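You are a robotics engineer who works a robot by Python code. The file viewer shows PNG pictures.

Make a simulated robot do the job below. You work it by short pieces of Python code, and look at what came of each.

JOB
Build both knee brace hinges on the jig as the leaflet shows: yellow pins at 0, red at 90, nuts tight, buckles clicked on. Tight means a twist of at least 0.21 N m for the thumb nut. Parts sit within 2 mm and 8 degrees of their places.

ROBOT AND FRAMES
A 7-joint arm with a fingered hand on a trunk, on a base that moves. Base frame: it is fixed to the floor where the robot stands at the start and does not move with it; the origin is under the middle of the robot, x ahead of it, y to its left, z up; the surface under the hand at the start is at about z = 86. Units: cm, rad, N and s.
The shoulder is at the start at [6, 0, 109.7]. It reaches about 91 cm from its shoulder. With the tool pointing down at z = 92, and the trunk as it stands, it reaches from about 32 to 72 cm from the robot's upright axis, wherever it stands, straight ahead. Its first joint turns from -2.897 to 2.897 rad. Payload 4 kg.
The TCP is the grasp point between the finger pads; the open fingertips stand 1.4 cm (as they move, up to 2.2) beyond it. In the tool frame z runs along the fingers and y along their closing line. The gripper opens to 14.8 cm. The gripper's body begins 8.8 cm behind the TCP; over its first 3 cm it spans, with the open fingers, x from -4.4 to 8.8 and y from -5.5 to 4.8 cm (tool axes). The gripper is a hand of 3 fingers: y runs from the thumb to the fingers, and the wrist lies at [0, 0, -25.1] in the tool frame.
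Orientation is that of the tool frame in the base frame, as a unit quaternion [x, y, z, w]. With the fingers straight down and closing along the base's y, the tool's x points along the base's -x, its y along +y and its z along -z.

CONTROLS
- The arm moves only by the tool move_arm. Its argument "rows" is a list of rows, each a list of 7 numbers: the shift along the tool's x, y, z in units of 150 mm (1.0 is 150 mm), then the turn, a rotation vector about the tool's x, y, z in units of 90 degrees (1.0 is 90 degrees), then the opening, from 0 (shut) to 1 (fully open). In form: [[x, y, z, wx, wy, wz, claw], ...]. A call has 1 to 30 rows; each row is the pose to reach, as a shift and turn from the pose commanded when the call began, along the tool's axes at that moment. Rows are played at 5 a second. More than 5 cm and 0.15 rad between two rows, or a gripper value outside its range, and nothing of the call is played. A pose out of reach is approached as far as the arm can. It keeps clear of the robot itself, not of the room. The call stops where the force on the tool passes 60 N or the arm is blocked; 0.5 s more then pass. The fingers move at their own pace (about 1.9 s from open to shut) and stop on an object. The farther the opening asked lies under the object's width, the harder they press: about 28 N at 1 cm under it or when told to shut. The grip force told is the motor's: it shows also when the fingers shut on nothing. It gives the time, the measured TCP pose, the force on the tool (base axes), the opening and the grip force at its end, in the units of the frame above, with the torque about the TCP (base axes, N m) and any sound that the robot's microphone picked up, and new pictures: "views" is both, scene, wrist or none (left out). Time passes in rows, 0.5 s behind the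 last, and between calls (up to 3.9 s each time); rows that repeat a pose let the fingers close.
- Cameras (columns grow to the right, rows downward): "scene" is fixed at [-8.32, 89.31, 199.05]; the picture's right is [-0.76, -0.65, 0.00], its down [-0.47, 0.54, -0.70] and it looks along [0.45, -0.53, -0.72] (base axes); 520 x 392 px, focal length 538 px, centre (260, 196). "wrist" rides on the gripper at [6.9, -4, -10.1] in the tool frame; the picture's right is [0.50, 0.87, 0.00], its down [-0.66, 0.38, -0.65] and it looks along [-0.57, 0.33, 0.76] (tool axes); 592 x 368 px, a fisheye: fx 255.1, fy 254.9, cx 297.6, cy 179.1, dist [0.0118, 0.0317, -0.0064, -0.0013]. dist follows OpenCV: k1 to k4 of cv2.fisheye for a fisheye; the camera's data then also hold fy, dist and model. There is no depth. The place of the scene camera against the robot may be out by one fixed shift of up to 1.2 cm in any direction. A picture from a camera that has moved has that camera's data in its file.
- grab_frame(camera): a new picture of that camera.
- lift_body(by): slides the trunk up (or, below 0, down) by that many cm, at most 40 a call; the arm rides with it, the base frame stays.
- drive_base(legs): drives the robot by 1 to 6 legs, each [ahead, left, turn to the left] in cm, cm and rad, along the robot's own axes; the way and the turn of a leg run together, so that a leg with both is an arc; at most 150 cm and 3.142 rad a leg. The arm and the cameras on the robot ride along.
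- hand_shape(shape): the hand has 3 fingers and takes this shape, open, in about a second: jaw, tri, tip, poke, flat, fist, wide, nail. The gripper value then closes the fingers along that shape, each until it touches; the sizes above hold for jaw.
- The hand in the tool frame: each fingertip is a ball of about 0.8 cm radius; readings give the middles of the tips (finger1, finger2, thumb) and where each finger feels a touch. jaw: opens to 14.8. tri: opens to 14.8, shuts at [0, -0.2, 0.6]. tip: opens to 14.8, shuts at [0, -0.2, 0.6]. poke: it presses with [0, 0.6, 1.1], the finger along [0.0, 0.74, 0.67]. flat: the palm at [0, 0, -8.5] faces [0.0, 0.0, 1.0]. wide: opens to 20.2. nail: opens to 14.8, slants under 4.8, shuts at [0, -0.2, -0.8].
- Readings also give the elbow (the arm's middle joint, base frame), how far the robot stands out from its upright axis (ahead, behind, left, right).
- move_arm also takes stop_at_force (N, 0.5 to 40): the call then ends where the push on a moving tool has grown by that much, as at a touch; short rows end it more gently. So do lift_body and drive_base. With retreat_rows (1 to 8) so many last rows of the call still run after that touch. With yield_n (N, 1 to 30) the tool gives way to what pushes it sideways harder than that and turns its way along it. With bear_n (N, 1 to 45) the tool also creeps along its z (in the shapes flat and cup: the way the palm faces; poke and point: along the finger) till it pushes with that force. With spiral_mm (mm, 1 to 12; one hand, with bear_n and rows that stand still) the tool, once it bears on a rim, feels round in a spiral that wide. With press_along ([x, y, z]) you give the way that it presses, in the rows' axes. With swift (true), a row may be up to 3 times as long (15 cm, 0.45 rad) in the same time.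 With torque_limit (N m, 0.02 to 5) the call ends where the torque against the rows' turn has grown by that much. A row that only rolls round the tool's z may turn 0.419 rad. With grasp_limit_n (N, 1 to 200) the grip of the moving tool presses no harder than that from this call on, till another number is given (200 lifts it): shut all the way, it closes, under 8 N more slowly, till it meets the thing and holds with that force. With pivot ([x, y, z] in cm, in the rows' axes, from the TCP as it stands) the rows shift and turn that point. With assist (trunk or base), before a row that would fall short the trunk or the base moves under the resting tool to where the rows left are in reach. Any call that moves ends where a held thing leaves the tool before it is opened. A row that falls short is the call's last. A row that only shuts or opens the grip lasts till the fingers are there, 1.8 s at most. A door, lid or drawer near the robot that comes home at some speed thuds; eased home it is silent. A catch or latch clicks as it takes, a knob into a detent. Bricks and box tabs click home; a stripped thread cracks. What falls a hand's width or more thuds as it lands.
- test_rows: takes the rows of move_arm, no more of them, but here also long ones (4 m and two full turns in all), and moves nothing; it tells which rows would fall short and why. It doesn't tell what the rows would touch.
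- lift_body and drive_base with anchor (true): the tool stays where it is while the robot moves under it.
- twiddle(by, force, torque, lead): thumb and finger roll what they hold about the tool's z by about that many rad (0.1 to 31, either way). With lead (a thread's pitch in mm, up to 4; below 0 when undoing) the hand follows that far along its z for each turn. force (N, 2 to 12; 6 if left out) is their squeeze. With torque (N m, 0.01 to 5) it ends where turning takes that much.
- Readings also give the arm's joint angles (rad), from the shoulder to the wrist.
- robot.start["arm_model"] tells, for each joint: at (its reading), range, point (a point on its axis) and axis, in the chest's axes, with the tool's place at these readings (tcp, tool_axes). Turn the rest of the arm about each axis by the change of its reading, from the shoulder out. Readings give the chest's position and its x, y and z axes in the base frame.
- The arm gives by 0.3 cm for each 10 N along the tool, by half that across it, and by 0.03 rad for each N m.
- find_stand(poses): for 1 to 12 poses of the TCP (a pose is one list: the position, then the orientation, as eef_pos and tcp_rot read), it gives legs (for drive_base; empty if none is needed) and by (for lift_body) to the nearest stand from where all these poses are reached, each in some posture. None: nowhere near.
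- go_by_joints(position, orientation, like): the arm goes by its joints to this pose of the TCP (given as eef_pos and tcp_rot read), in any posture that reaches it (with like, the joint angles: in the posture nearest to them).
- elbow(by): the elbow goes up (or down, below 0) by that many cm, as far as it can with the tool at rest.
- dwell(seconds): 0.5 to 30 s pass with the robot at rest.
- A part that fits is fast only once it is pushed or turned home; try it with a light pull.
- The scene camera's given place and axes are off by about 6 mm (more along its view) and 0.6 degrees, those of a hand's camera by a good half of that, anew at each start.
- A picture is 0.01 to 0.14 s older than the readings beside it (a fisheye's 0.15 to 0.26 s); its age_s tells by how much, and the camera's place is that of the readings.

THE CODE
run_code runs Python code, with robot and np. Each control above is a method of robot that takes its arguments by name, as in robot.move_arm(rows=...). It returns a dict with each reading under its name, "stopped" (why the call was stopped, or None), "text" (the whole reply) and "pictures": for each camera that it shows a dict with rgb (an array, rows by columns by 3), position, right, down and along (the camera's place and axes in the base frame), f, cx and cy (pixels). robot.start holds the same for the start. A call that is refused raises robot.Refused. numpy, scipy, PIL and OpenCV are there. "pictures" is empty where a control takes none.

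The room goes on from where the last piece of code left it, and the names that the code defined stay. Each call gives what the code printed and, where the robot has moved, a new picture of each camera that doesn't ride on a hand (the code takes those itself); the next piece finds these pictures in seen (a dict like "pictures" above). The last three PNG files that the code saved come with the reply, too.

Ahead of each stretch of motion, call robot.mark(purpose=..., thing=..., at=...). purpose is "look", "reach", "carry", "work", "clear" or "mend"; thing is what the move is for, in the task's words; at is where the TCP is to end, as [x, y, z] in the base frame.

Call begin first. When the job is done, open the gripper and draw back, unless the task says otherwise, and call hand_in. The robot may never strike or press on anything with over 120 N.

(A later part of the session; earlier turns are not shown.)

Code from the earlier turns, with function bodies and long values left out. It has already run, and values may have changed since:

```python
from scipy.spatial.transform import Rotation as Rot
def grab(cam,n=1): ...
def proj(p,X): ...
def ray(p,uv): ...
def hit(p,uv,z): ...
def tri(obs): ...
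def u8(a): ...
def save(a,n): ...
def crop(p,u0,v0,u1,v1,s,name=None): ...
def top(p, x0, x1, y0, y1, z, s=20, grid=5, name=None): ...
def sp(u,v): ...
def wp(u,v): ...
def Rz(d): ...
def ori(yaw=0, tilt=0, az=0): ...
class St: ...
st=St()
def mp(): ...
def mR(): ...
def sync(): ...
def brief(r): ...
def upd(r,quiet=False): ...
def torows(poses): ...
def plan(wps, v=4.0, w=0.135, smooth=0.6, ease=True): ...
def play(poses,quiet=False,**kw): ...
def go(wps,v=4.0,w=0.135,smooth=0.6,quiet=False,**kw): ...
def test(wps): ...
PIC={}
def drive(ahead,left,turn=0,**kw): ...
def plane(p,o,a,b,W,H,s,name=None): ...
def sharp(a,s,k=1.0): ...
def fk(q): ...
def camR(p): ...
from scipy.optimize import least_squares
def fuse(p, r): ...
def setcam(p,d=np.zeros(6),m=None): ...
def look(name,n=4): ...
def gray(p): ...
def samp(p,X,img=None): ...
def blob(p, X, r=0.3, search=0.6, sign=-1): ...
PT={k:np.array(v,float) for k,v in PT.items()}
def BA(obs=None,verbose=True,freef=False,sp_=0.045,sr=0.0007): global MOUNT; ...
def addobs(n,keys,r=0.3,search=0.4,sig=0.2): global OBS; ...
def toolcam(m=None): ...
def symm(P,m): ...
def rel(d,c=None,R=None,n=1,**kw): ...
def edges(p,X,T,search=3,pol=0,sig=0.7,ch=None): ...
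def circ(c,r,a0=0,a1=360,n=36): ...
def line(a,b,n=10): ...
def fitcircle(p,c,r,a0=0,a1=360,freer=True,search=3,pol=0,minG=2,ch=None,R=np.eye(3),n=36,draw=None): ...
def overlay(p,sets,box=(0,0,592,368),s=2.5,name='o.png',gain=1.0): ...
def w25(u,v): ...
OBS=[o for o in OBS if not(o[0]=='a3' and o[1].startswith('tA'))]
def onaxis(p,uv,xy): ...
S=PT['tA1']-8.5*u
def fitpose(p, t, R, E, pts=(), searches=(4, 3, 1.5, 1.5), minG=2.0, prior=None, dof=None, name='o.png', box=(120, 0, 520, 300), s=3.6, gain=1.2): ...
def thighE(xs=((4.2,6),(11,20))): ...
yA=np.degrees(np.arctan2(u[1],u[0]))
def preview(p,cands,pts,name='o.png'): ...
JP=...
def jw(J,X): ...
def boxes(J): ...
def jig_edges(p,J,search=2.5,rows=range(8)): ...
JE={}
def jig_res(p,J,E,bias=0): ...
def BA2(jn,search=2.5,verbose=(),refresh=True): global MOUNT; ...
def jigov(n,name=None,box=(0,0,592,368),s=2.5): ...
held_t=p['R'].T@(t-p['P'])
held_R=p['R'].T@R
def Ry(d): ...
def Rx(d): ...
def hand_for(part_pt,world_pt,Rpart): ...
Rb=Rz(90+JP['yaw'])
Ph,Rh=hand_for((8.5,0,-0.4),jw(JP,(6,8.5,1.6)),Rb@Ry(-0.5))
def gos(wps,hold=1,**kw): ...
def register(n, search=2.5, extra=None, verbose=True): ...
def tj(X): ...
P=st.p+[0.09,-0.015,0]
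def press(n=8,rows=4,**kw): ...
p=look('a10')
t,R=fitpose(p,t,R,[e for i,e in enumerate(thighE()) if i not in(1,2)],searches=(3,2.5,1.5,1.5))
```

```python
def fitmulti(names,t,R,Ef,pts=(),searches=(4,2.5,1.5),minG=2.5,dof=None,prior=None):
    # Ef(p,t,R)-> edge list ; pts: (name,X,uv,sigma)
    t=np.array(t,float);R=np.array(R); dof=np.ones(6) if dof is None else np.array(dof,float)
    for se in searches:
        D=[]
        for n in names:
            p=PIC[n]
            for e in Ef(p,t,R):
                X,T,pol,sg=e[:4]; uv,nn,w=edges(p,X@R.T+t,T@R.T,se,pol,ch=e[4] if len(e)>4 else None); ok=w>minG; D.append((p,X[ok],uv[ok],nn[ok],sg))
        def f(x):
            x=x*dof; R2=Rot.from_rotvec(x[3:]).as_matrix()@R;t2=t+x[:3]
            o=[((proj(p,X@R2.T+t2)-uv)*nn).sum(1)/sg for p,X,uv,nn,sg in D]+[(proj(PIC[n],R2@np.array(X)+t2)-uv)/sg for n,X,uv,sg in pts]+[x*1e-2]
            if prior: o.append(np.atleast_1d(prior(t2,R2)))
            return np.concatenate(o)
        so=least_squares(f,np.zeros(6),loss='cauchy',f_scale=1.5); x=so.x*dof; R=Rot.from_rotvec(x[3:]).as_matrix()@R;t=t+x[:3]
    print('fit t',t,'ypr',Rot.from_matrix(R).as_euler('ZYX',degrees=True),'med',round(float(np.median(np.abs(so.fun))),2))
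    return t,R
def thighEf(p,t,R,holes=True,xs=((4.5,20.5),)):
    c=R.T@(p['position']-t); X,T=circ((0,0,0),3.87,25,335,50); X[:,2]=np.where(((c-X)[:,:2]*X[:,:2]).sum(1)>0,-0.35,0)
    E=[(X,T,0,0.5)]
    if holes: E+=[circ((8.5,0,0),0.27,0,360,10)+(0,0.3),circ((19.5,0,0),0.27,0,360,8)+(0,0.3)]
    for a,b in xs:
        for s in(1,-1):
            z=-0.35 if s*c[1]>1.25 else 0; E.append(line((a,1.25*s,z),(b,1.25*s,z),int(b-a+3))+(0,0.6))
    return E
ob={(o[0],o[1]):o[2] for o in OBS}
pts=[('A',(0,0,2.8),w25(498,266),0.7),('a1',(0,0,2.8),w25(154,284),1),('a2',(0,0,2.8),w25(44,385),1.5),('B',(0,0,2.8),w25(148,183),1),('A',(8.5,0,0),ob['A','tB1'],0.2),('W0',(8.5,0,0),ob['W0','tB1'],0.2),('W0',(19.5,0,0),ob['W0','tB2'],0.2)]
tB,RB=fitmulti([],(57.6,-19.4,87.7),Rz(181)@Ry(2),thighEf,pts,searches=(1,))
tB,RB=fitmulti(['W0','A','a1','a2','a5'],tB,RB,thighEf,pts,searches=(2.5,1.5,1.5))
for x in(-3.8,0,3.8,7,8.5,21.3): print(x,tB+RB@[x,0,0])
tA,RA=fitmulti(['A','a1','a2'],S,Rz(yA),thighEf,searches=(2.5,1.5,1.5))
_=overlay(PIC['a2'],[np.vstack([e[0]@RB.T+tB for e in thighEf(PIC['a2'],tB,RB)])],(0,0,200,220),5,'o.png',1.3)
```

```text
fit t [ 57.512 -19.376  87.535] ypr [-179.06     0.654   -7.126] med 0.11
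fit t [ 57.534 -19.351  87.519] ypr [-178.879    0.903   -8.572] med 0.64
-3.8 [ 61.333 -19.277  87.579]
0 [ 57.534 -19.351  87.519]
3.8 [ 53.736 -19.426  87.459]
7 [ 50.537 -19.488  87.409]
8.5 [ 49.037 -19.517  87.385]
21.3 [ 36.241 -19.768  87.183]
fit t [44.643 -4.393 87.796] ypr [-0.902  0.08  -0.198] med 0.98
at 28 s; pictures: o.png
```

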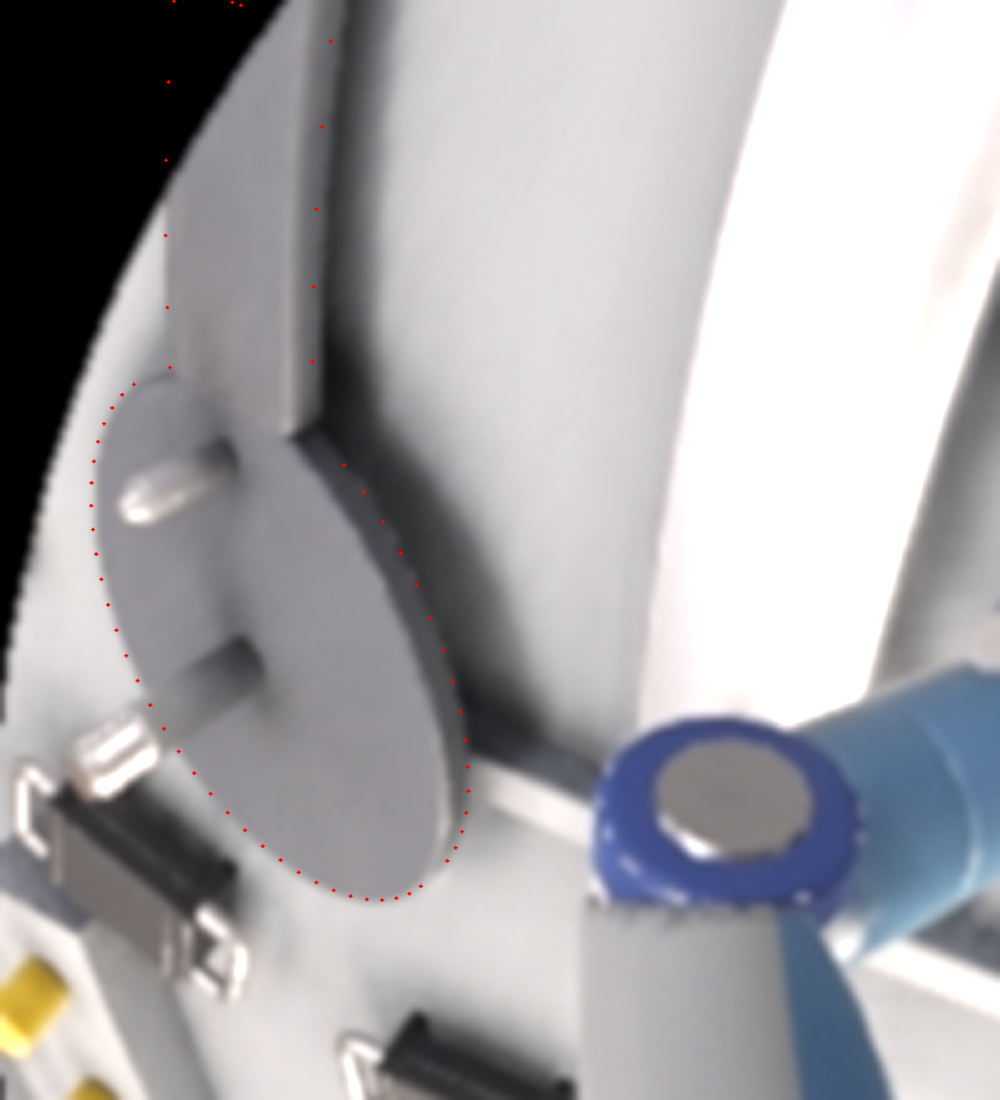

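```python
def here(p): st.p=p['P'].copy(); st.R=p['R'].copy()
robot.mark(purpose='clear',thing='thigh bar',at=list(st.p+[0,0,4]))
P=st.p.copy()
play([(P+[0,0,0.15],st.R,0.38)]*3+plan([(P+[0,0,1.5],None,0.38,1.0),(P+[-1,-2,5.5],ori(85),0.38,2.5)]) if False else [(P+[0,0,0.15],st.R,0.38)]*3)
gos([(P+[0,0,2],None,0.38,1.2),(P+[-2,-5,6],ori(80),0.38,2.5)],hold=0)
p=look('a11'); register('a11'); here(p)
crop(p,0,0,592,368,2.5,'w1.png')
t,R=fitmulti(['a11'],jw(JP,(6,0,0.5)),Rb,lambda p,t,R:thighEf(p,t,R,False),searches=(3,2,1.5)); print(tj(t))
yB=1.1; GB=tB+RB@[7.1,0,0]+Rz(yB)@[0,0.68,0]
robot.mark(purpose='reach',thing='second thigh bar',at=[GB[0],GB[1],88.05])
gos([((51,-12,96),ori(8),0.37),((GB[0],GB[1],92),ori(yB),0.37,2.5)])
p=look('b1'); here(p)
crop(p,0,0,592,368,2.5,'w2.png')
```

```text
clock: 29.2 | eef_pos: [52.73, 53.36, 89.52] | tcp_rot: [-0.685, 0.724, -0.07, -0.04] | wrist_force: [-0.3, -1.2, 1.5] | mean force: [-0.77, -0.42, 1.34] | wrist_torque: [-0.02, -0.03, -0.01] | grip_width: 5.33 | gripper_force: 0.0 | fingertips: [[2.56, 1.42, 0.52], [-2.26, 1.52, 0.45], [0.0, -3.84, 0.54]] | touch: [-, [-2.39, 1.18, 1.35], -] | joint angles: [-0.539, 1.054, 0.433, 0.976, -0.534, 1.286, -2.122] | joints allow a turn about the tool's z of: [5.585, -1.047] | robot x, y, heading: [0.02, 16.03, 0.001]
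clock: 30.9 | eef_pos: [50.67, 48.41, 95.32] | tcp_rot: [-0.642, 0.766, 0.001, 0.0] | wrist_force: [0.9, 0.3, 0.3] | wrist_torque: [0.03, -0.03, -0.01] | grip_width: 5.75 | gripper_force: 0.1 | fingertips: [[3.09, 1.73, 0.65], [-3.14, 1.74, 0.62], [0.0, -3.57, 0.59]] | joint angles: [-0.316, 0.778, 0.515, 1.342, -0.391, 1.122, -2.089] | joints allow a turn about the tool's z of: [5.76, -1.222] | robot x, y, heading: [0.02, 16.03, 0.001]
reg a11 55 [ 0.082  0.    -0.02 ] [ 0.26  -0.116  0.17 ] sd [0.027 0.023 0.035] med 0.17 cmd-act [-0.093 -0.119  0.294]
fit t [53.598 45.231 89.415] ypr [88.872  0.966  0.511] med 0.34
[6.056 0.042 0.572]
clock: 35.3 | eef_pos: [50.53, -19.0, 91.94] | tcp_rot: [-0.012, 1.0, 0.003, -0.003] | wrist_force: [0.2, 0.4, -0.3] | wrist_torque: [0.01, -0.03, -0.01] | grip_width: 5.61 | gripper_force: 0.1 | fingertips: [[3.09, 1.73, 0.65], [-3.02, 1.85, 0.59], [0.0, -3.57, 0.59]] | joint angles: [0.744, 0.819, 0.129, 1.283, -0.108, 1.054, -2.196] | joints allow a turn about the tool's z of: [5.76, -1.222] | robot x, y, heading: [0.02, 16.03, 0.001]
at 35 s; pictures: scene, w1.png, w2.png
```

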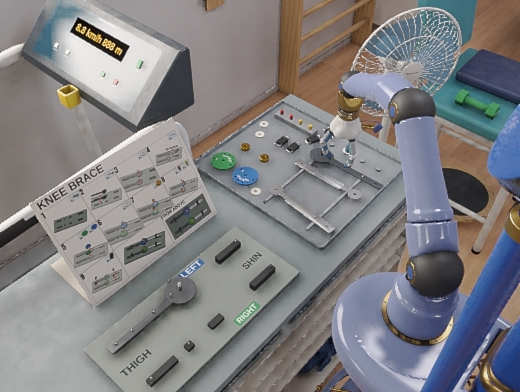

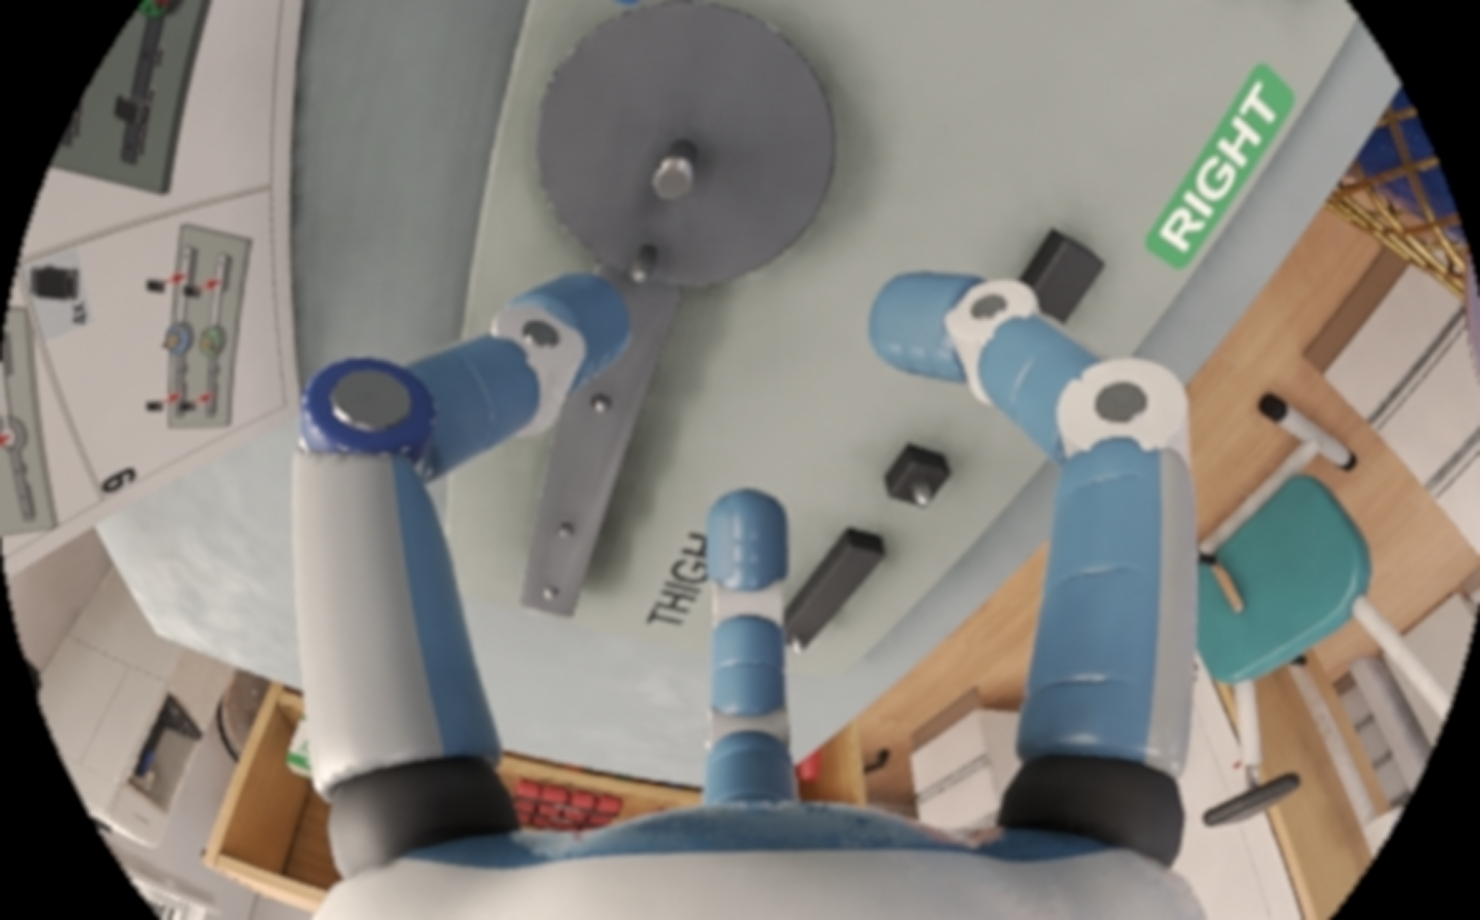

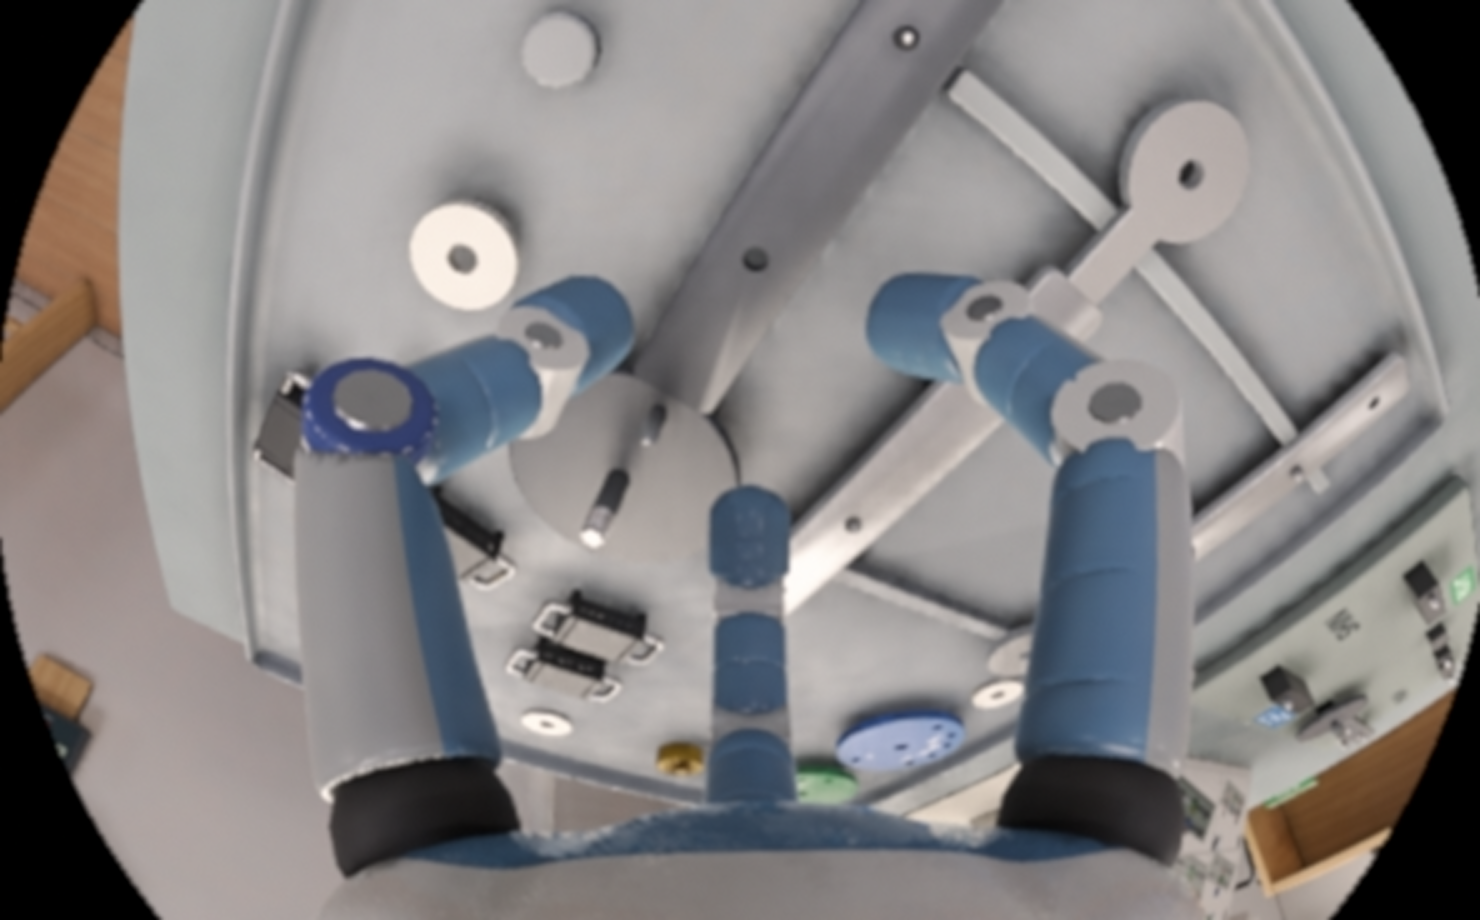

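```python
def regpts(n,keys,jig=True,r=0.3,search=0.4):
    addobs(n,keys,r,search); ob=[o for o in OBS if o[0]==n]
    register(n,extra=lambda p:((proj(p,np.array([PT[o[1]] for o in ob]))-np.array([o[2] for o in ob]))/0.3).ravel())
    print({o[1]:round(float(np.linalg.norm(proj(PIC[n],PT[o[1]])-o[2])),2) for o in ob})
regpts('b1','w1 w3 b0 sA2 tB1 w2')
p=PIC['b1']; here(p)
addobs('b1','sB0',0.35,0.9)
pts2=pts+[('b1',(0,0,2.8),w25(593,537),0.5),('b1',(8.5,0,0),[o[2] for o in OBS if o[:2]==('b1','tB1')][0],0.2)]
tB,RB=fitmulti(['W0','A','a1','a2','b1'],tB,RB,thighEf,pts2,searches=(2,1.5))
yB=Rot.from_matrix(RB).as_euler('ZYX',degrees=True)[0]+180
GB=tB+RB@[7.15,0,-0.1]+Rz(yB)@[0,0.68,0]; print(GB,yB)
robot.mark(purpose='reach',thing='second thigh bar',at=[GB[0],GB[1],88.05])
go([((GB[0],GB[1],88.6),ori(yB),None),((GB[0],GB[1],87.7),None,None,0.25)],v=1.0,smooth=0,stop_at_force=2.5)
p=look('b2'); crop(p,0,0,592,368,2.5,'w.png');print(p['P'])
```

```text
reg b1 51 [-0.029  0.072  0.13 ] [-0.176  0.031 -0.422] sd [0.02  0.017 0.028] med 0.27 cmd-act [-0.08   0.117 -0.014]
{'w1': 0.13, 'w3': 0.27, 'b0': 0.13, 'sA2': 0.38, 'tB1': 1.75, 'w2': 0.17}
fit t [ 57.535 -19.347  87.52 ] ypr [-178.923    0.903   -8.596] med 0.67
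[ 50.375 -18.786  87.308] 1.0766371578023382
clock: 38.0 | eef_pos: [50.32, -18.87, 88.07] | tcp_rot: [-0.007, 1.0, -0.002, -0.001] | wrist_force: [-0.6, -0.1, -0.1] | wrist_torque: [0.01, 0.04, 0.01] | grip_width: 5.63 | gripper_force: 0.1 | fingertips: [[3.09, 1.73, 0.65], [-3.02, 1.85, 0.59], [0.0, -3.57, 0.59]] | touch: [[2.98, 1.9, 1.48], -, -] | joint angles: [0.726, 0.862, 0.099, 1.332, -0.096, 0.949, -2.19] | joints allow a turn about the tool's z of: [5.76, -1.222] | robot x, y, heading: [0.02, 16.03, 0.001] | stopped in row 8: the force on the tool changed by as much as was asked; the commanded pose now lies on the row's line, as far along as the tool got
STOPPED stopped in row 8: the force on the tool changed by as much as was asked; the commanded pose now lies on the row's line, as far along as the tool got
[ 50.28  -18.869  88.041]
at 38 s; pictures: scene, w.png
```

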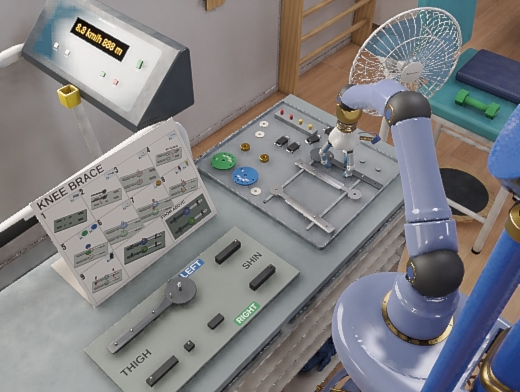

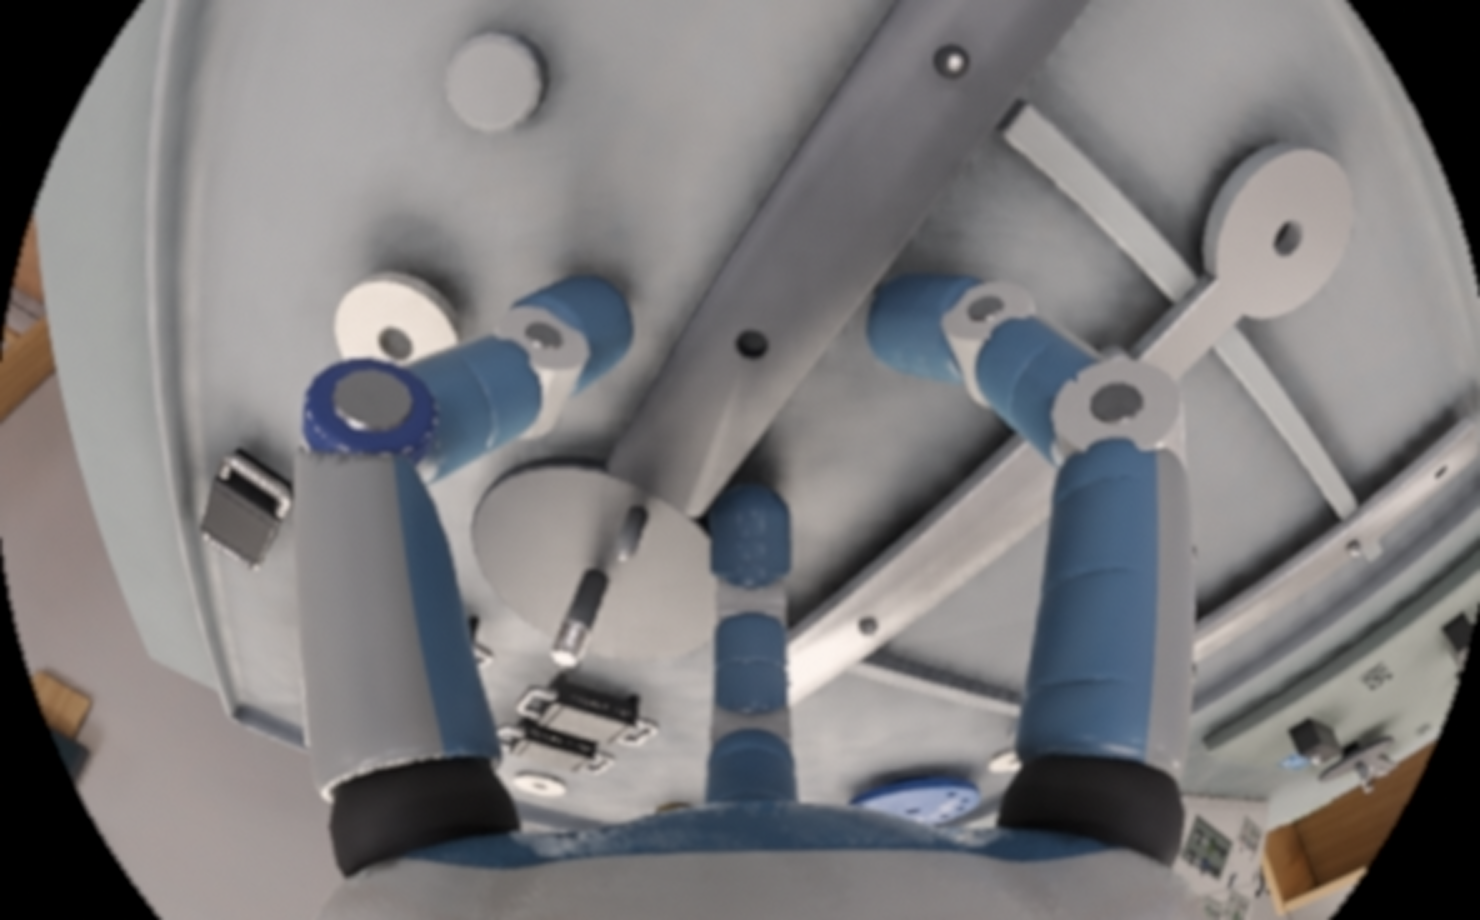

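```python
st.R=ori(yB)
P=st.p+[0,0,-0.04]
play([(P,st.R,0.0)]*5,grasp_limit_n=12)
p=look('b3'); crop(p,0,0,592,368,2.5,'w.png');print(p['P'])
```

```text
clock: 40.4 | eef_pos: [50.31, -18.85, 88.09] | tcp_rot: [-0.007, 1.0, -0.003, 0.0] | wrist_force: [-1.1, -0.7, 2.3] | mean force: [-0.86, 0.61, 2.44] | wrist_torque: [-0.09, 0.01, -0.03] | grip_width: 2.87 | gripper_force: 11.3 | fingertips: [[0.61, 0.78, 0.24], [-0.74, 0.8, 0.19], [-0.02, -2.76, 0.57]] | touch: [[0.47, 0.31, 0.41], [-0.72, 0.28, 0.42], [0.04, -2.32, 0.85]] | joint angles: [0.724, 0.86, 0.099, 1.335, -0.098, 0.946, -2.19] | joints allow a turn about the tool's z of: [5.76, -1.222] | robot x, y, heading: [0.02, 16.03, 0.001]
[ 50.297 -18.82   88.047]
at 40 s; pictures: scene, w.png
```

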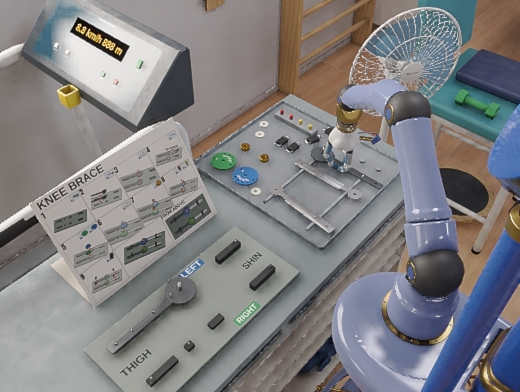

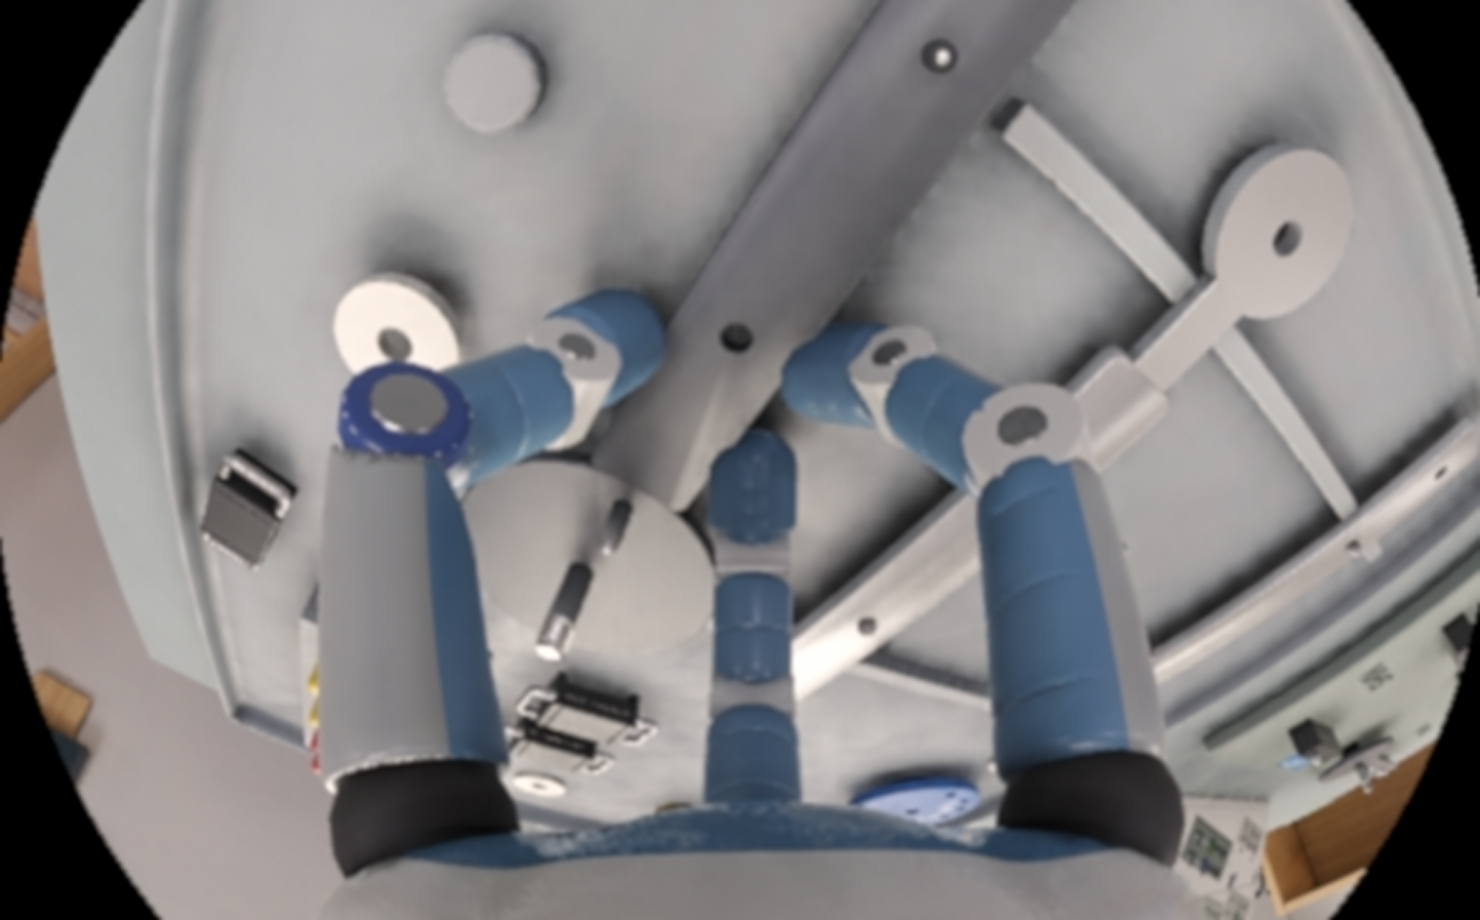

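```python
robot.mark(purpose='carry',thing='second thigh bar',at=list(st.p+[0,0,1.2]))
rel([0,0,1.2],n=3)
p=look('b4'); crop(p,0,0,592,368,2.5,'w.png');print(p['P'])
```

```text
clock: 41.7 | eef_pos: [50.3, -18.71, 89.13] | tcp_rot: [-0.007, 1.0, -0.002, 0.0] | wrist_force: [0.2, 0.5, -0.9] | wrist_torque: [0.01, 0.04, 0.0] | grip_width: 1.88 | gripper_force: 12.3 | fingertips: [[0.42, -0.01, 0.24], [-0.67, 0.25, 0.22], [0.04, -1.39, 0.16]] | joint angles: [0.728, 0.843, 0.103, 1.332, -0.096, 0.969, -2.192] | joints allow a turn about the tool's z of: [5.76, -1.222] | robot x, y, heading: [0.02, 16.03, 0.001] | stopped in row 3: the held thing left the tool; the commanded pose is now the measured one
STOPPED stopped in row 3: the held thing left the tool; the commanded pose is now the measured one
[ 50.245 -18.772  89.106]
at 42 s; pictures: scene, w.png
```

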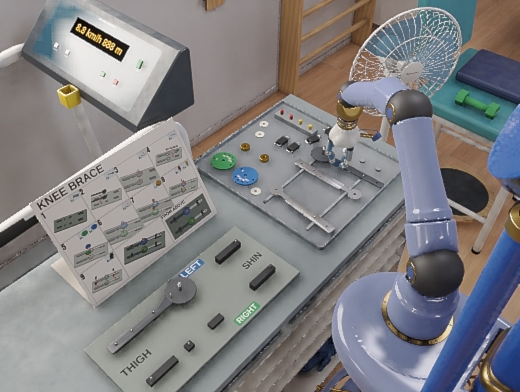

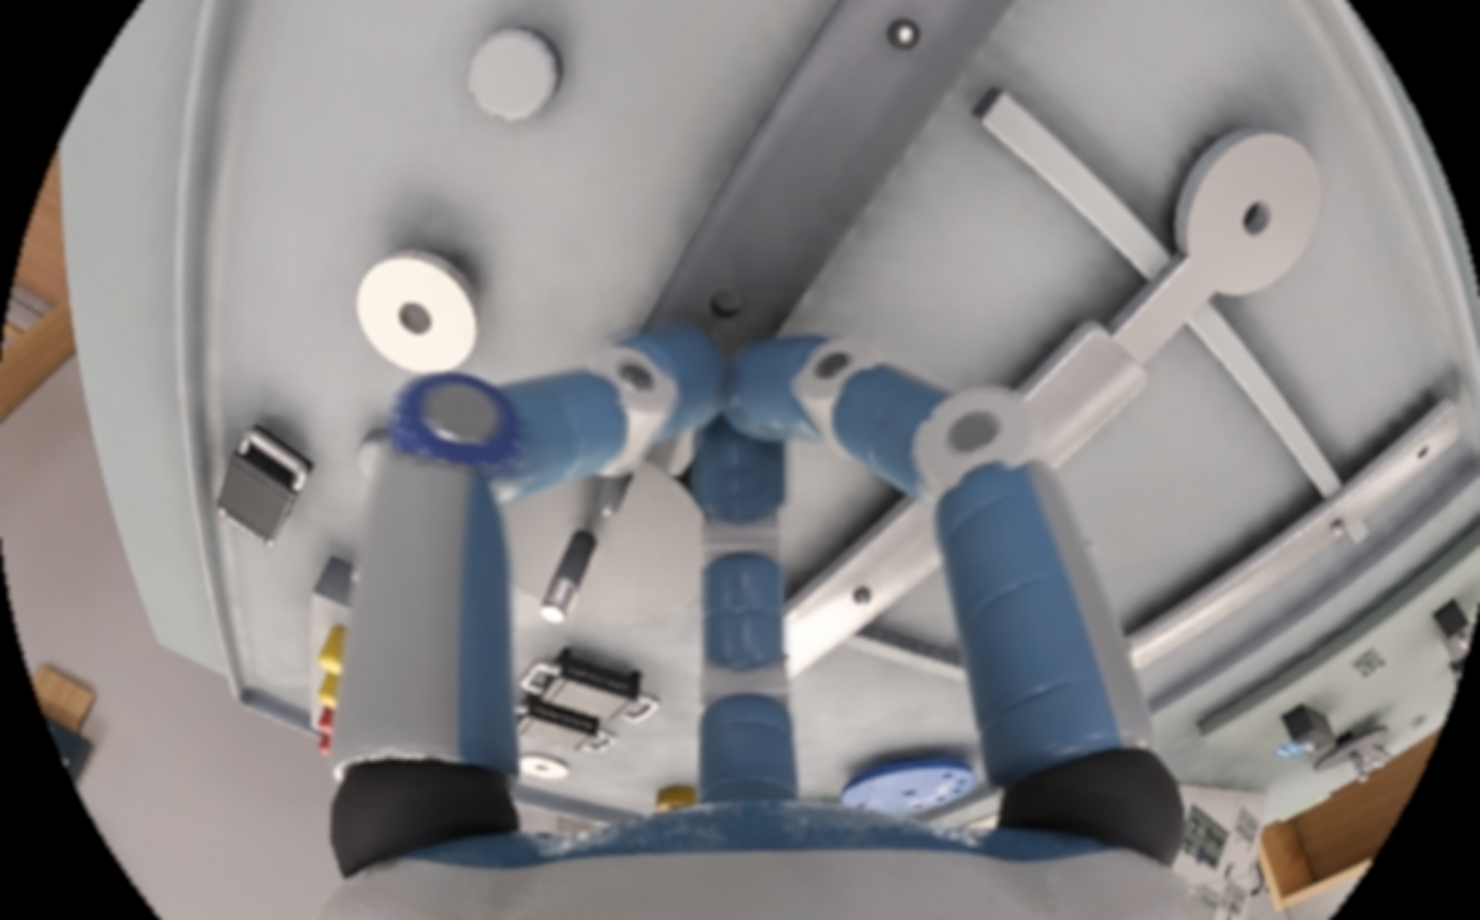

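```python
robot.mark(purpose='mend',thing='second thigh bar',at=[50.3,-18.95,93])
st.R=ori(yB)
go([((50.3,-18.95,93.3),None,0.35)],v=2.5)
upd(robot.hand_shape(shape='nail')); st.c=1.0
play([(st.p,st.R,0.32)])
p=look('b5'); crop(p,0,0,592,368,2.5,'w.png');print(p['P'])
```

```text
clock: 43.8 | eef_pos: [50.32, -19.01, 93.27] | tcp_rot: [-0.007, 1.0, -0.002, 0.0] | wrist_force: [0.0, 0.6, -0.3] | wrist_torque: [-0.01, -0.03, 0.03] | grip_width: 4.96 | gripper_force: 0.1 | fingertips: [[2.73, 1.63, 0.61], [-2.9, 1.58, 0.59], [0.02, -3.39, 0.6]] | joint angles: [0.733, 0.789, 0.11, 1.297, -0.093, 1.058, -2.197] | joints allow a turn about the tool's z of: [5.76, -1.222] | robot x, y, heading: [0.02, 16.03, 0.001]
clock: 44.7 | eef_pos: [50.3, -19.01, 93.25] | tcp_rot: [-0.007, 1.0, -0.002, 0.0] | wrist_force: [-0.2, 0.1, -0.4] | wrist_torque: [-0.02, 0.01, -0.03] | grip_width: 14.12 | gripper_force: 0.1 | fingertips: [[6.98, 3.92, 0.6], [-7.04, 4.1, 0.75], [-0.01, -8.03, 0.72]] | joint angles: [0.733, 0.789, 0.11, 1.297, -0.093, 1.058, -2.197] | robot x, y, heading: [0.02, 16.03, 0.001]
clock: 47.5 | eef_pos: [50.3, -19.01, 93.25] | tcp_rot: [-0.007, 1.0, -0.002, 0.0] | wrist_force: [-0.8, -0.6, 0.6] | mean force: [-0.02, 0.06, 0.1] | wrist_torque: [0.0, -0.01, 0.02] | grip_width: 4.88 | gripper_force: 0.1 | fingertips: [[2.63, 1.65, -0.9], [-2.71, 1.66, -0.87], [0.02, -3.31, -0.87]] | joint angles: [0.733, 0.789, 0.11, 1.297, -0.093, 1.058, -2.197] | joints allow a turn about the tool's z of: [5.76, -1.222] | robot x, y, heading: [0.02, 16.03, 0.001]
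[ 50.24  -18.998  93.209]
at 48 s; pictures: scene, w.png
```

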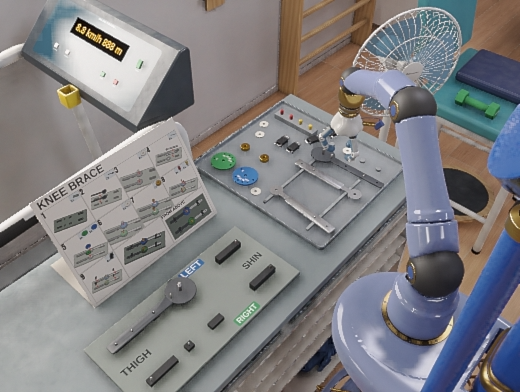

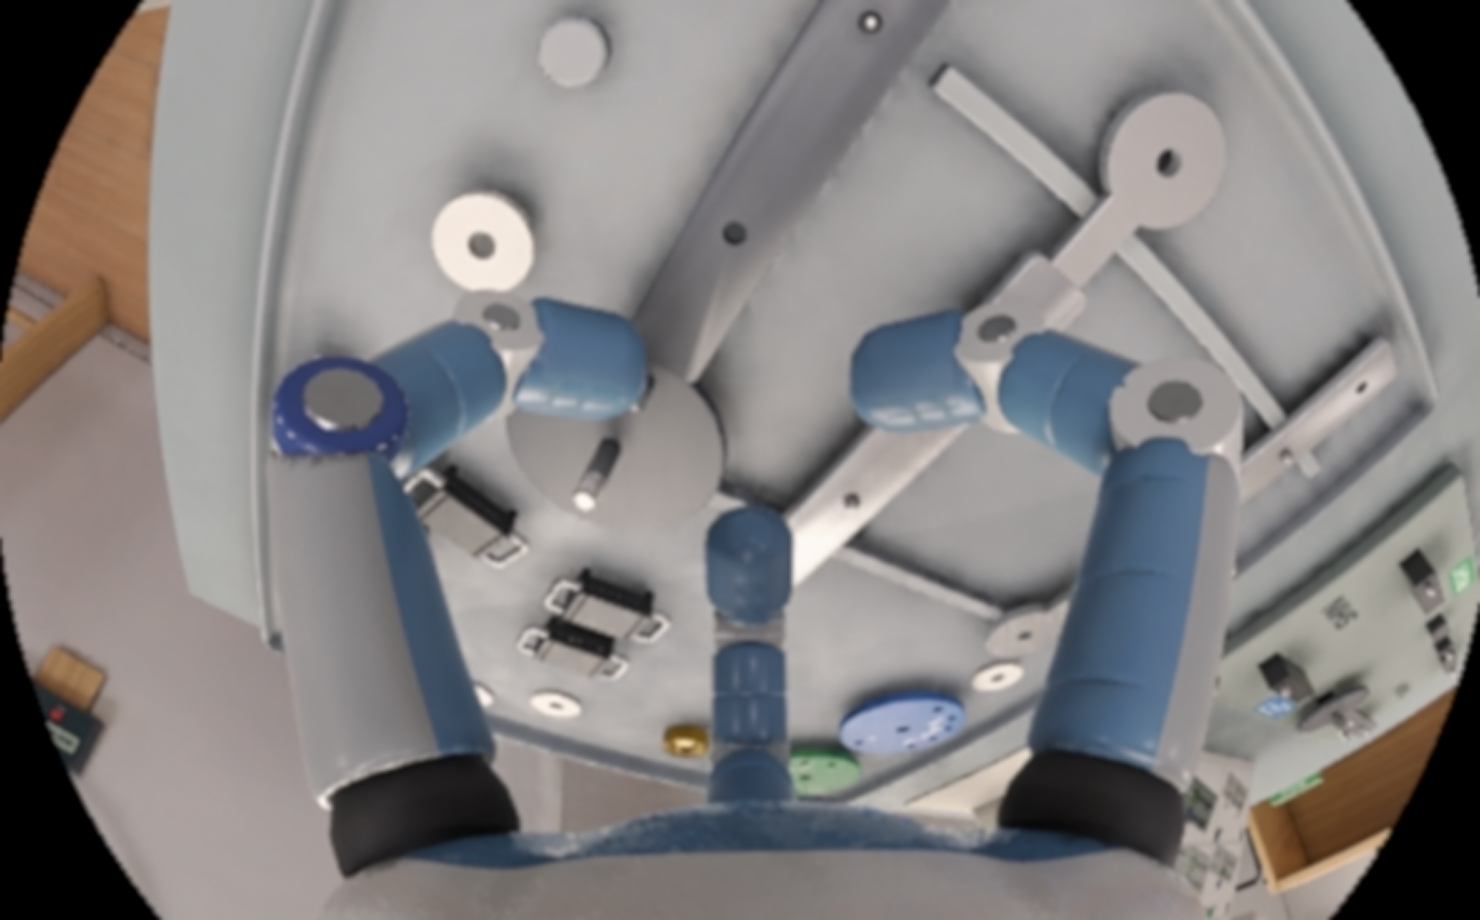

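```python
regpts('b5','w1 w3 b0 sA2 w2 sA0')
p=PIC['b5']; here(p)
p4=PIC['b4']; regpts('b4','w1 sA2')
uv,_=blob(p,tB+RB@[8.5,0,0]); uv4,_=blob(p4,tB+RB@[8.5,0,0])
pts2=[('b5',(0,0,2.8),w25(584,500),0.5),('b5',(8.5,0,0),uv,0.3),('b4',(0,0,2.8),w25(554,613),0.5),('b4',(8.5,0,0),uv4,0.3)]
tB,RB=fitmulti(['b4','b5'],tB+[0,-0.2,0],RB,thighEf,pts2,searches=(3,2,1.5))
yB=Rot.from_matrix(RB).as_euler('ZYX',degrees=True)[0]+180
GB=tB+RB@[7.8,0,-0.3]+Rz(yB)@[0,0.62,0]; print(GB,yB)
robot.mark(purpose='mend',thing='second thigh bar',at=[GB[0],GB[1],86.7])
go([((GB[0],GB[1],90),ori(yB),None,1.6),((GB[0],GB[1],87.6),ori(yB),None,0.8),((GB[0],GB[1],86.1),None,None,0.25)],v=1.0,smooth=0,stop_at_force=2.5)
p=look('b6'); crop(p,0,0,592,368,2.5,'w.png');print(p['P'])
```

```text
reg b5 54 [0.138 0.007 0.054] [-0.099 -0.234 -0.491] sd [0.023 0.02  0.028] med 0.22 cmd-act [-0.079  0.041  0.037]
{'w1': 0.01, 'w3': 0.48, 'b0': 0.09, 'sA2': 0.24, 'w2': 0.08, 'sA0': 0.15}
reg b4 38 [ 0.092 -0.04   0.021] [-0.075 -0.024  0.089] sd [0.025 0.02  0.029] med 0.15 cmd-act [-0.038  0.102  0.003]
{'w1': 0.09, 'sA2': 0.28}
fit t [ 57.35  -19.806  87.862] ypr [-179.453   -1.536   -4.86 ] med 0.61
[ 49.539 -19.235  87.773] 0.5470638306950093
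clock: 51.7 | eef_pos: [49.57, -19.34, 86.45] | tcp_rot: [-0.004, 1.0, -0.001, 0.001] | wrist_force: [0.5, -0.5, 1.4] | wrist_torque: [0.02, -0.03, 0.01] | grip_width: 4.86 | gripper_force: 0.0 | fingertips: [[2.81, 1.62, -0.96], [-2.67, 1.65, -0.75], [0.04, -3.06, -0.79]] | touch: [-, [-2.34, 1.35, -0.04], -] | joint angles: [0.745, 0.878, 0.105, 1.356, -0.103, 0.909, -2.194] | joints allow a turn about the tool's z of: [5.934, -1.222] | robot x, y, heading: [0.02, 16.03, 0.001] | stopped in row 12: the force on the tool changed by as much as was asked; the commanded pose now lies on the row's line, as far along as the tool got
STOPPED stopped in row 12: the force on the tool changed by as much as was asked; the commanded pose now lies on the row's line, as far along as the tool got
[ 49.496 -19.299  86.485]
at 52 s; pictures: scene, w.png
```

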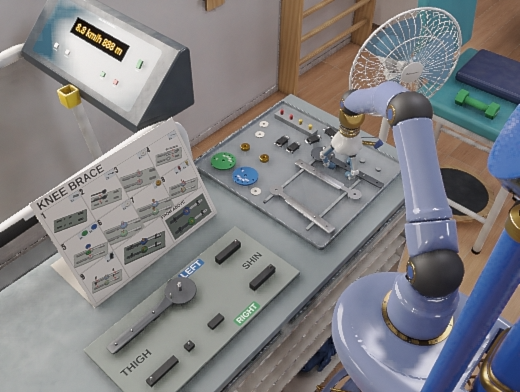

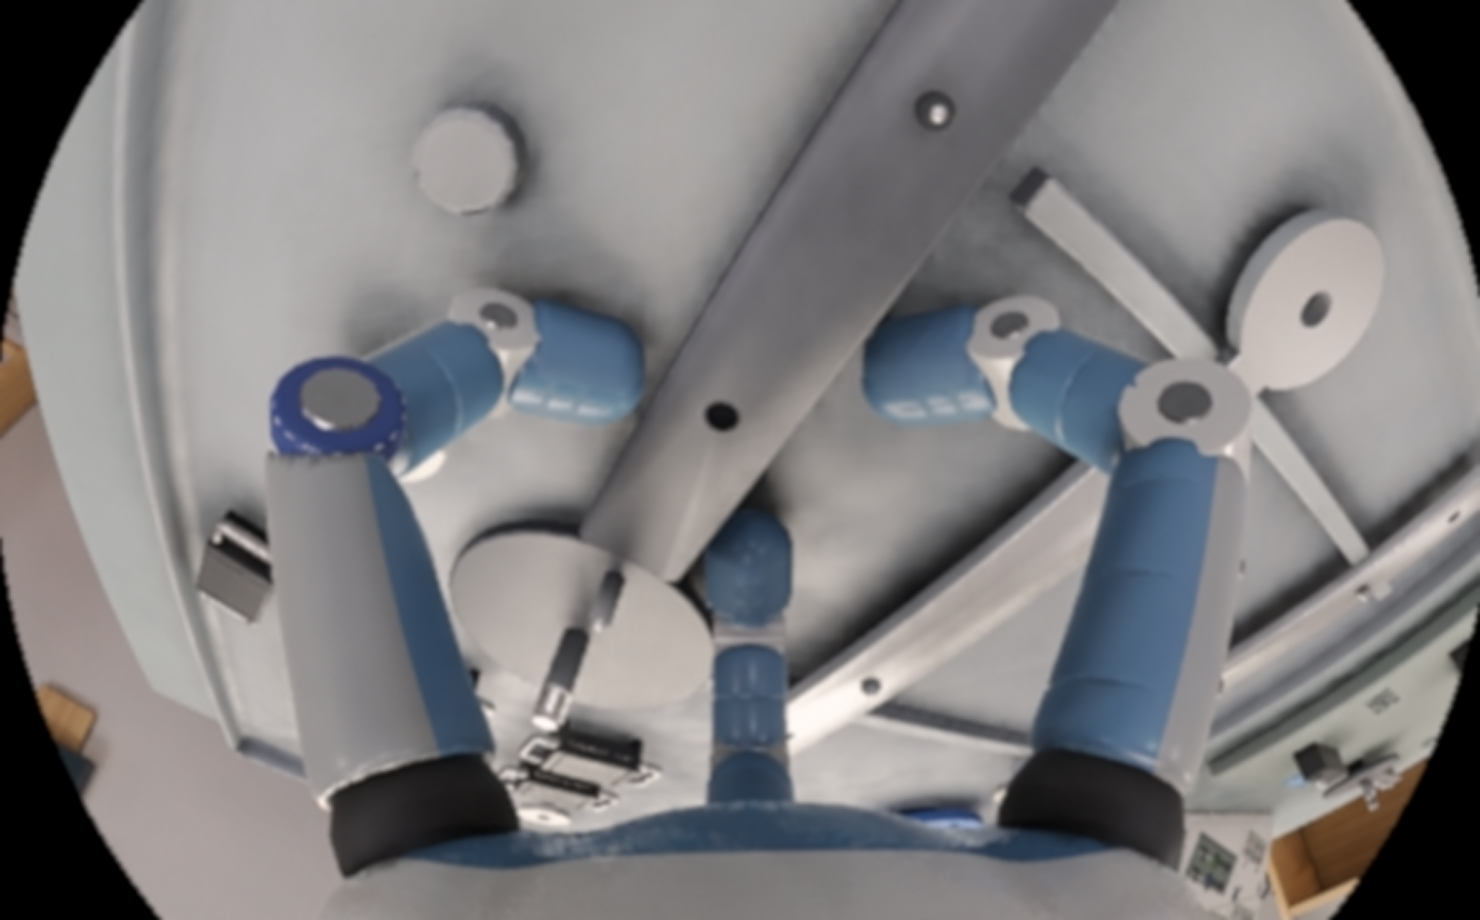

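```python
st.R=ori(yB)
play([(st.p,st.R,0.0)]*6,grasp_limit_n=9,bear_n=3)
p=look('b7'); crop(p,0,0,592,368,2.5,'w.png');print(p['P'])
```

```text
clock: 54.2 | eef_pos: [49.61, -19.27, 86.5] | tcp_rot: [-0.004, 1.0, -0.002, 0.001] | wrist_force: [2.0, 1.7, 3.8] | mean force: [0.9, 0.97, 3.54] | wrist_torque: [-0.03, 0.0, 0.0] | grip_width: 3.23 | gripper_force: 3.0 | fingertips: [[1.98, 1.15, -0.79], [-0.74, 0.66, -0.66], [0.01, -3.36, -0.73]] | touch: [-, [-0.66, 0.16, -0.46], [0.06, -2.67, -0.5]] | joint angles: [0.744, 0.878, 0.105, 1.354, -0.105, 0.911, -2.192] | joints allow a turn about the tool's z of: [5.934, -1.222] | robot x, y, heading: [0.02, 16.03, 0.001]
[ 49.562 -19.262  86.549]
at 54 s; pictures: scene, w.png
```

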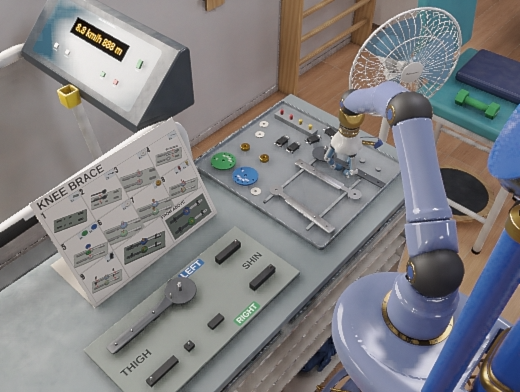

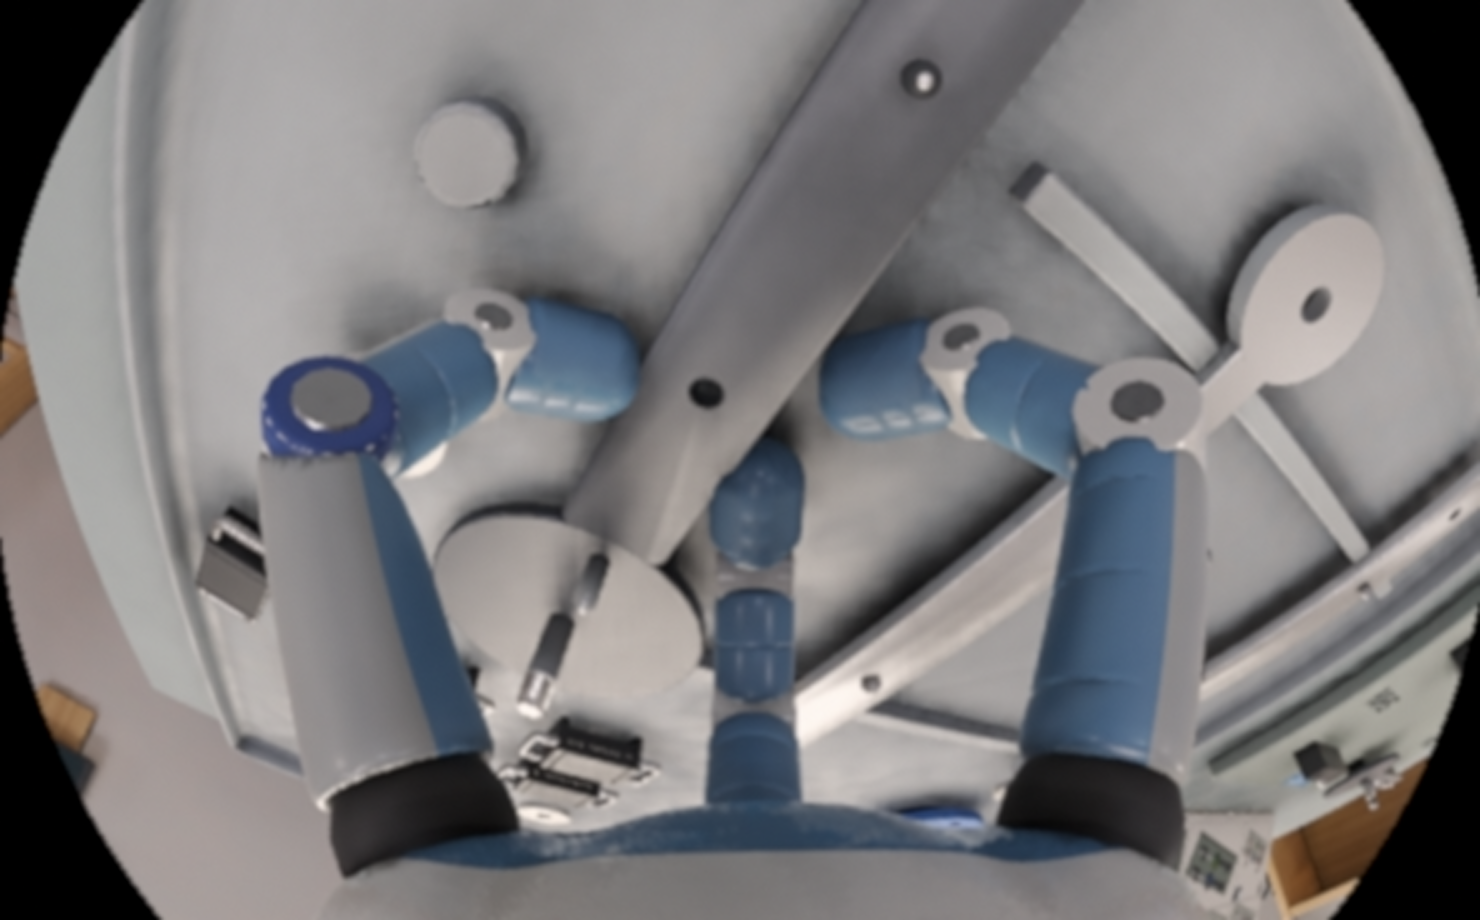

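```python
st.R=ori(yB)
play([(st.p,st.R,0.0)]*5,grasp_limit_n=10,bear_n=2)
p=look('b8'); crop(p,0,0,592,368,2.5,'w.png');print(p['P'])
```

```text
clock: 55.6 | eef_pos: [49.51, -19.37, 86.4] | tcp_rot: [-0.002, 1.0, -0.002, 0.001] | wrist_force: [0.9, -0.1, 3.0] | mean force: [0.3, -0.46, 1.23] | wrist_torque: [-0.04, -0.01, -0.04] | grip_width: 3.02 | gripper_force: 9.4 | fingertips: [[1.21, 0.71, -1.24], [-0.28, 0.63, -0.93], [-0.07, -3.14, -0.92]] | touch: [[0.78, 0.27, -1.11], [-0.23, 0.08, -0.83], [0.05, -2.51, -0.77]] | joint angles: [0.745, 0.881, 0.103, 1.353, -0.105, 0.909, -2.192] | joints allow a turn about the tool's z of: [5.934, -1.222] | robot x, y, heading: [0.02, 16.03, 0.001]
[ 49.467 -19.38   86.395]
at 56 s; pictures: scene, w.png
```

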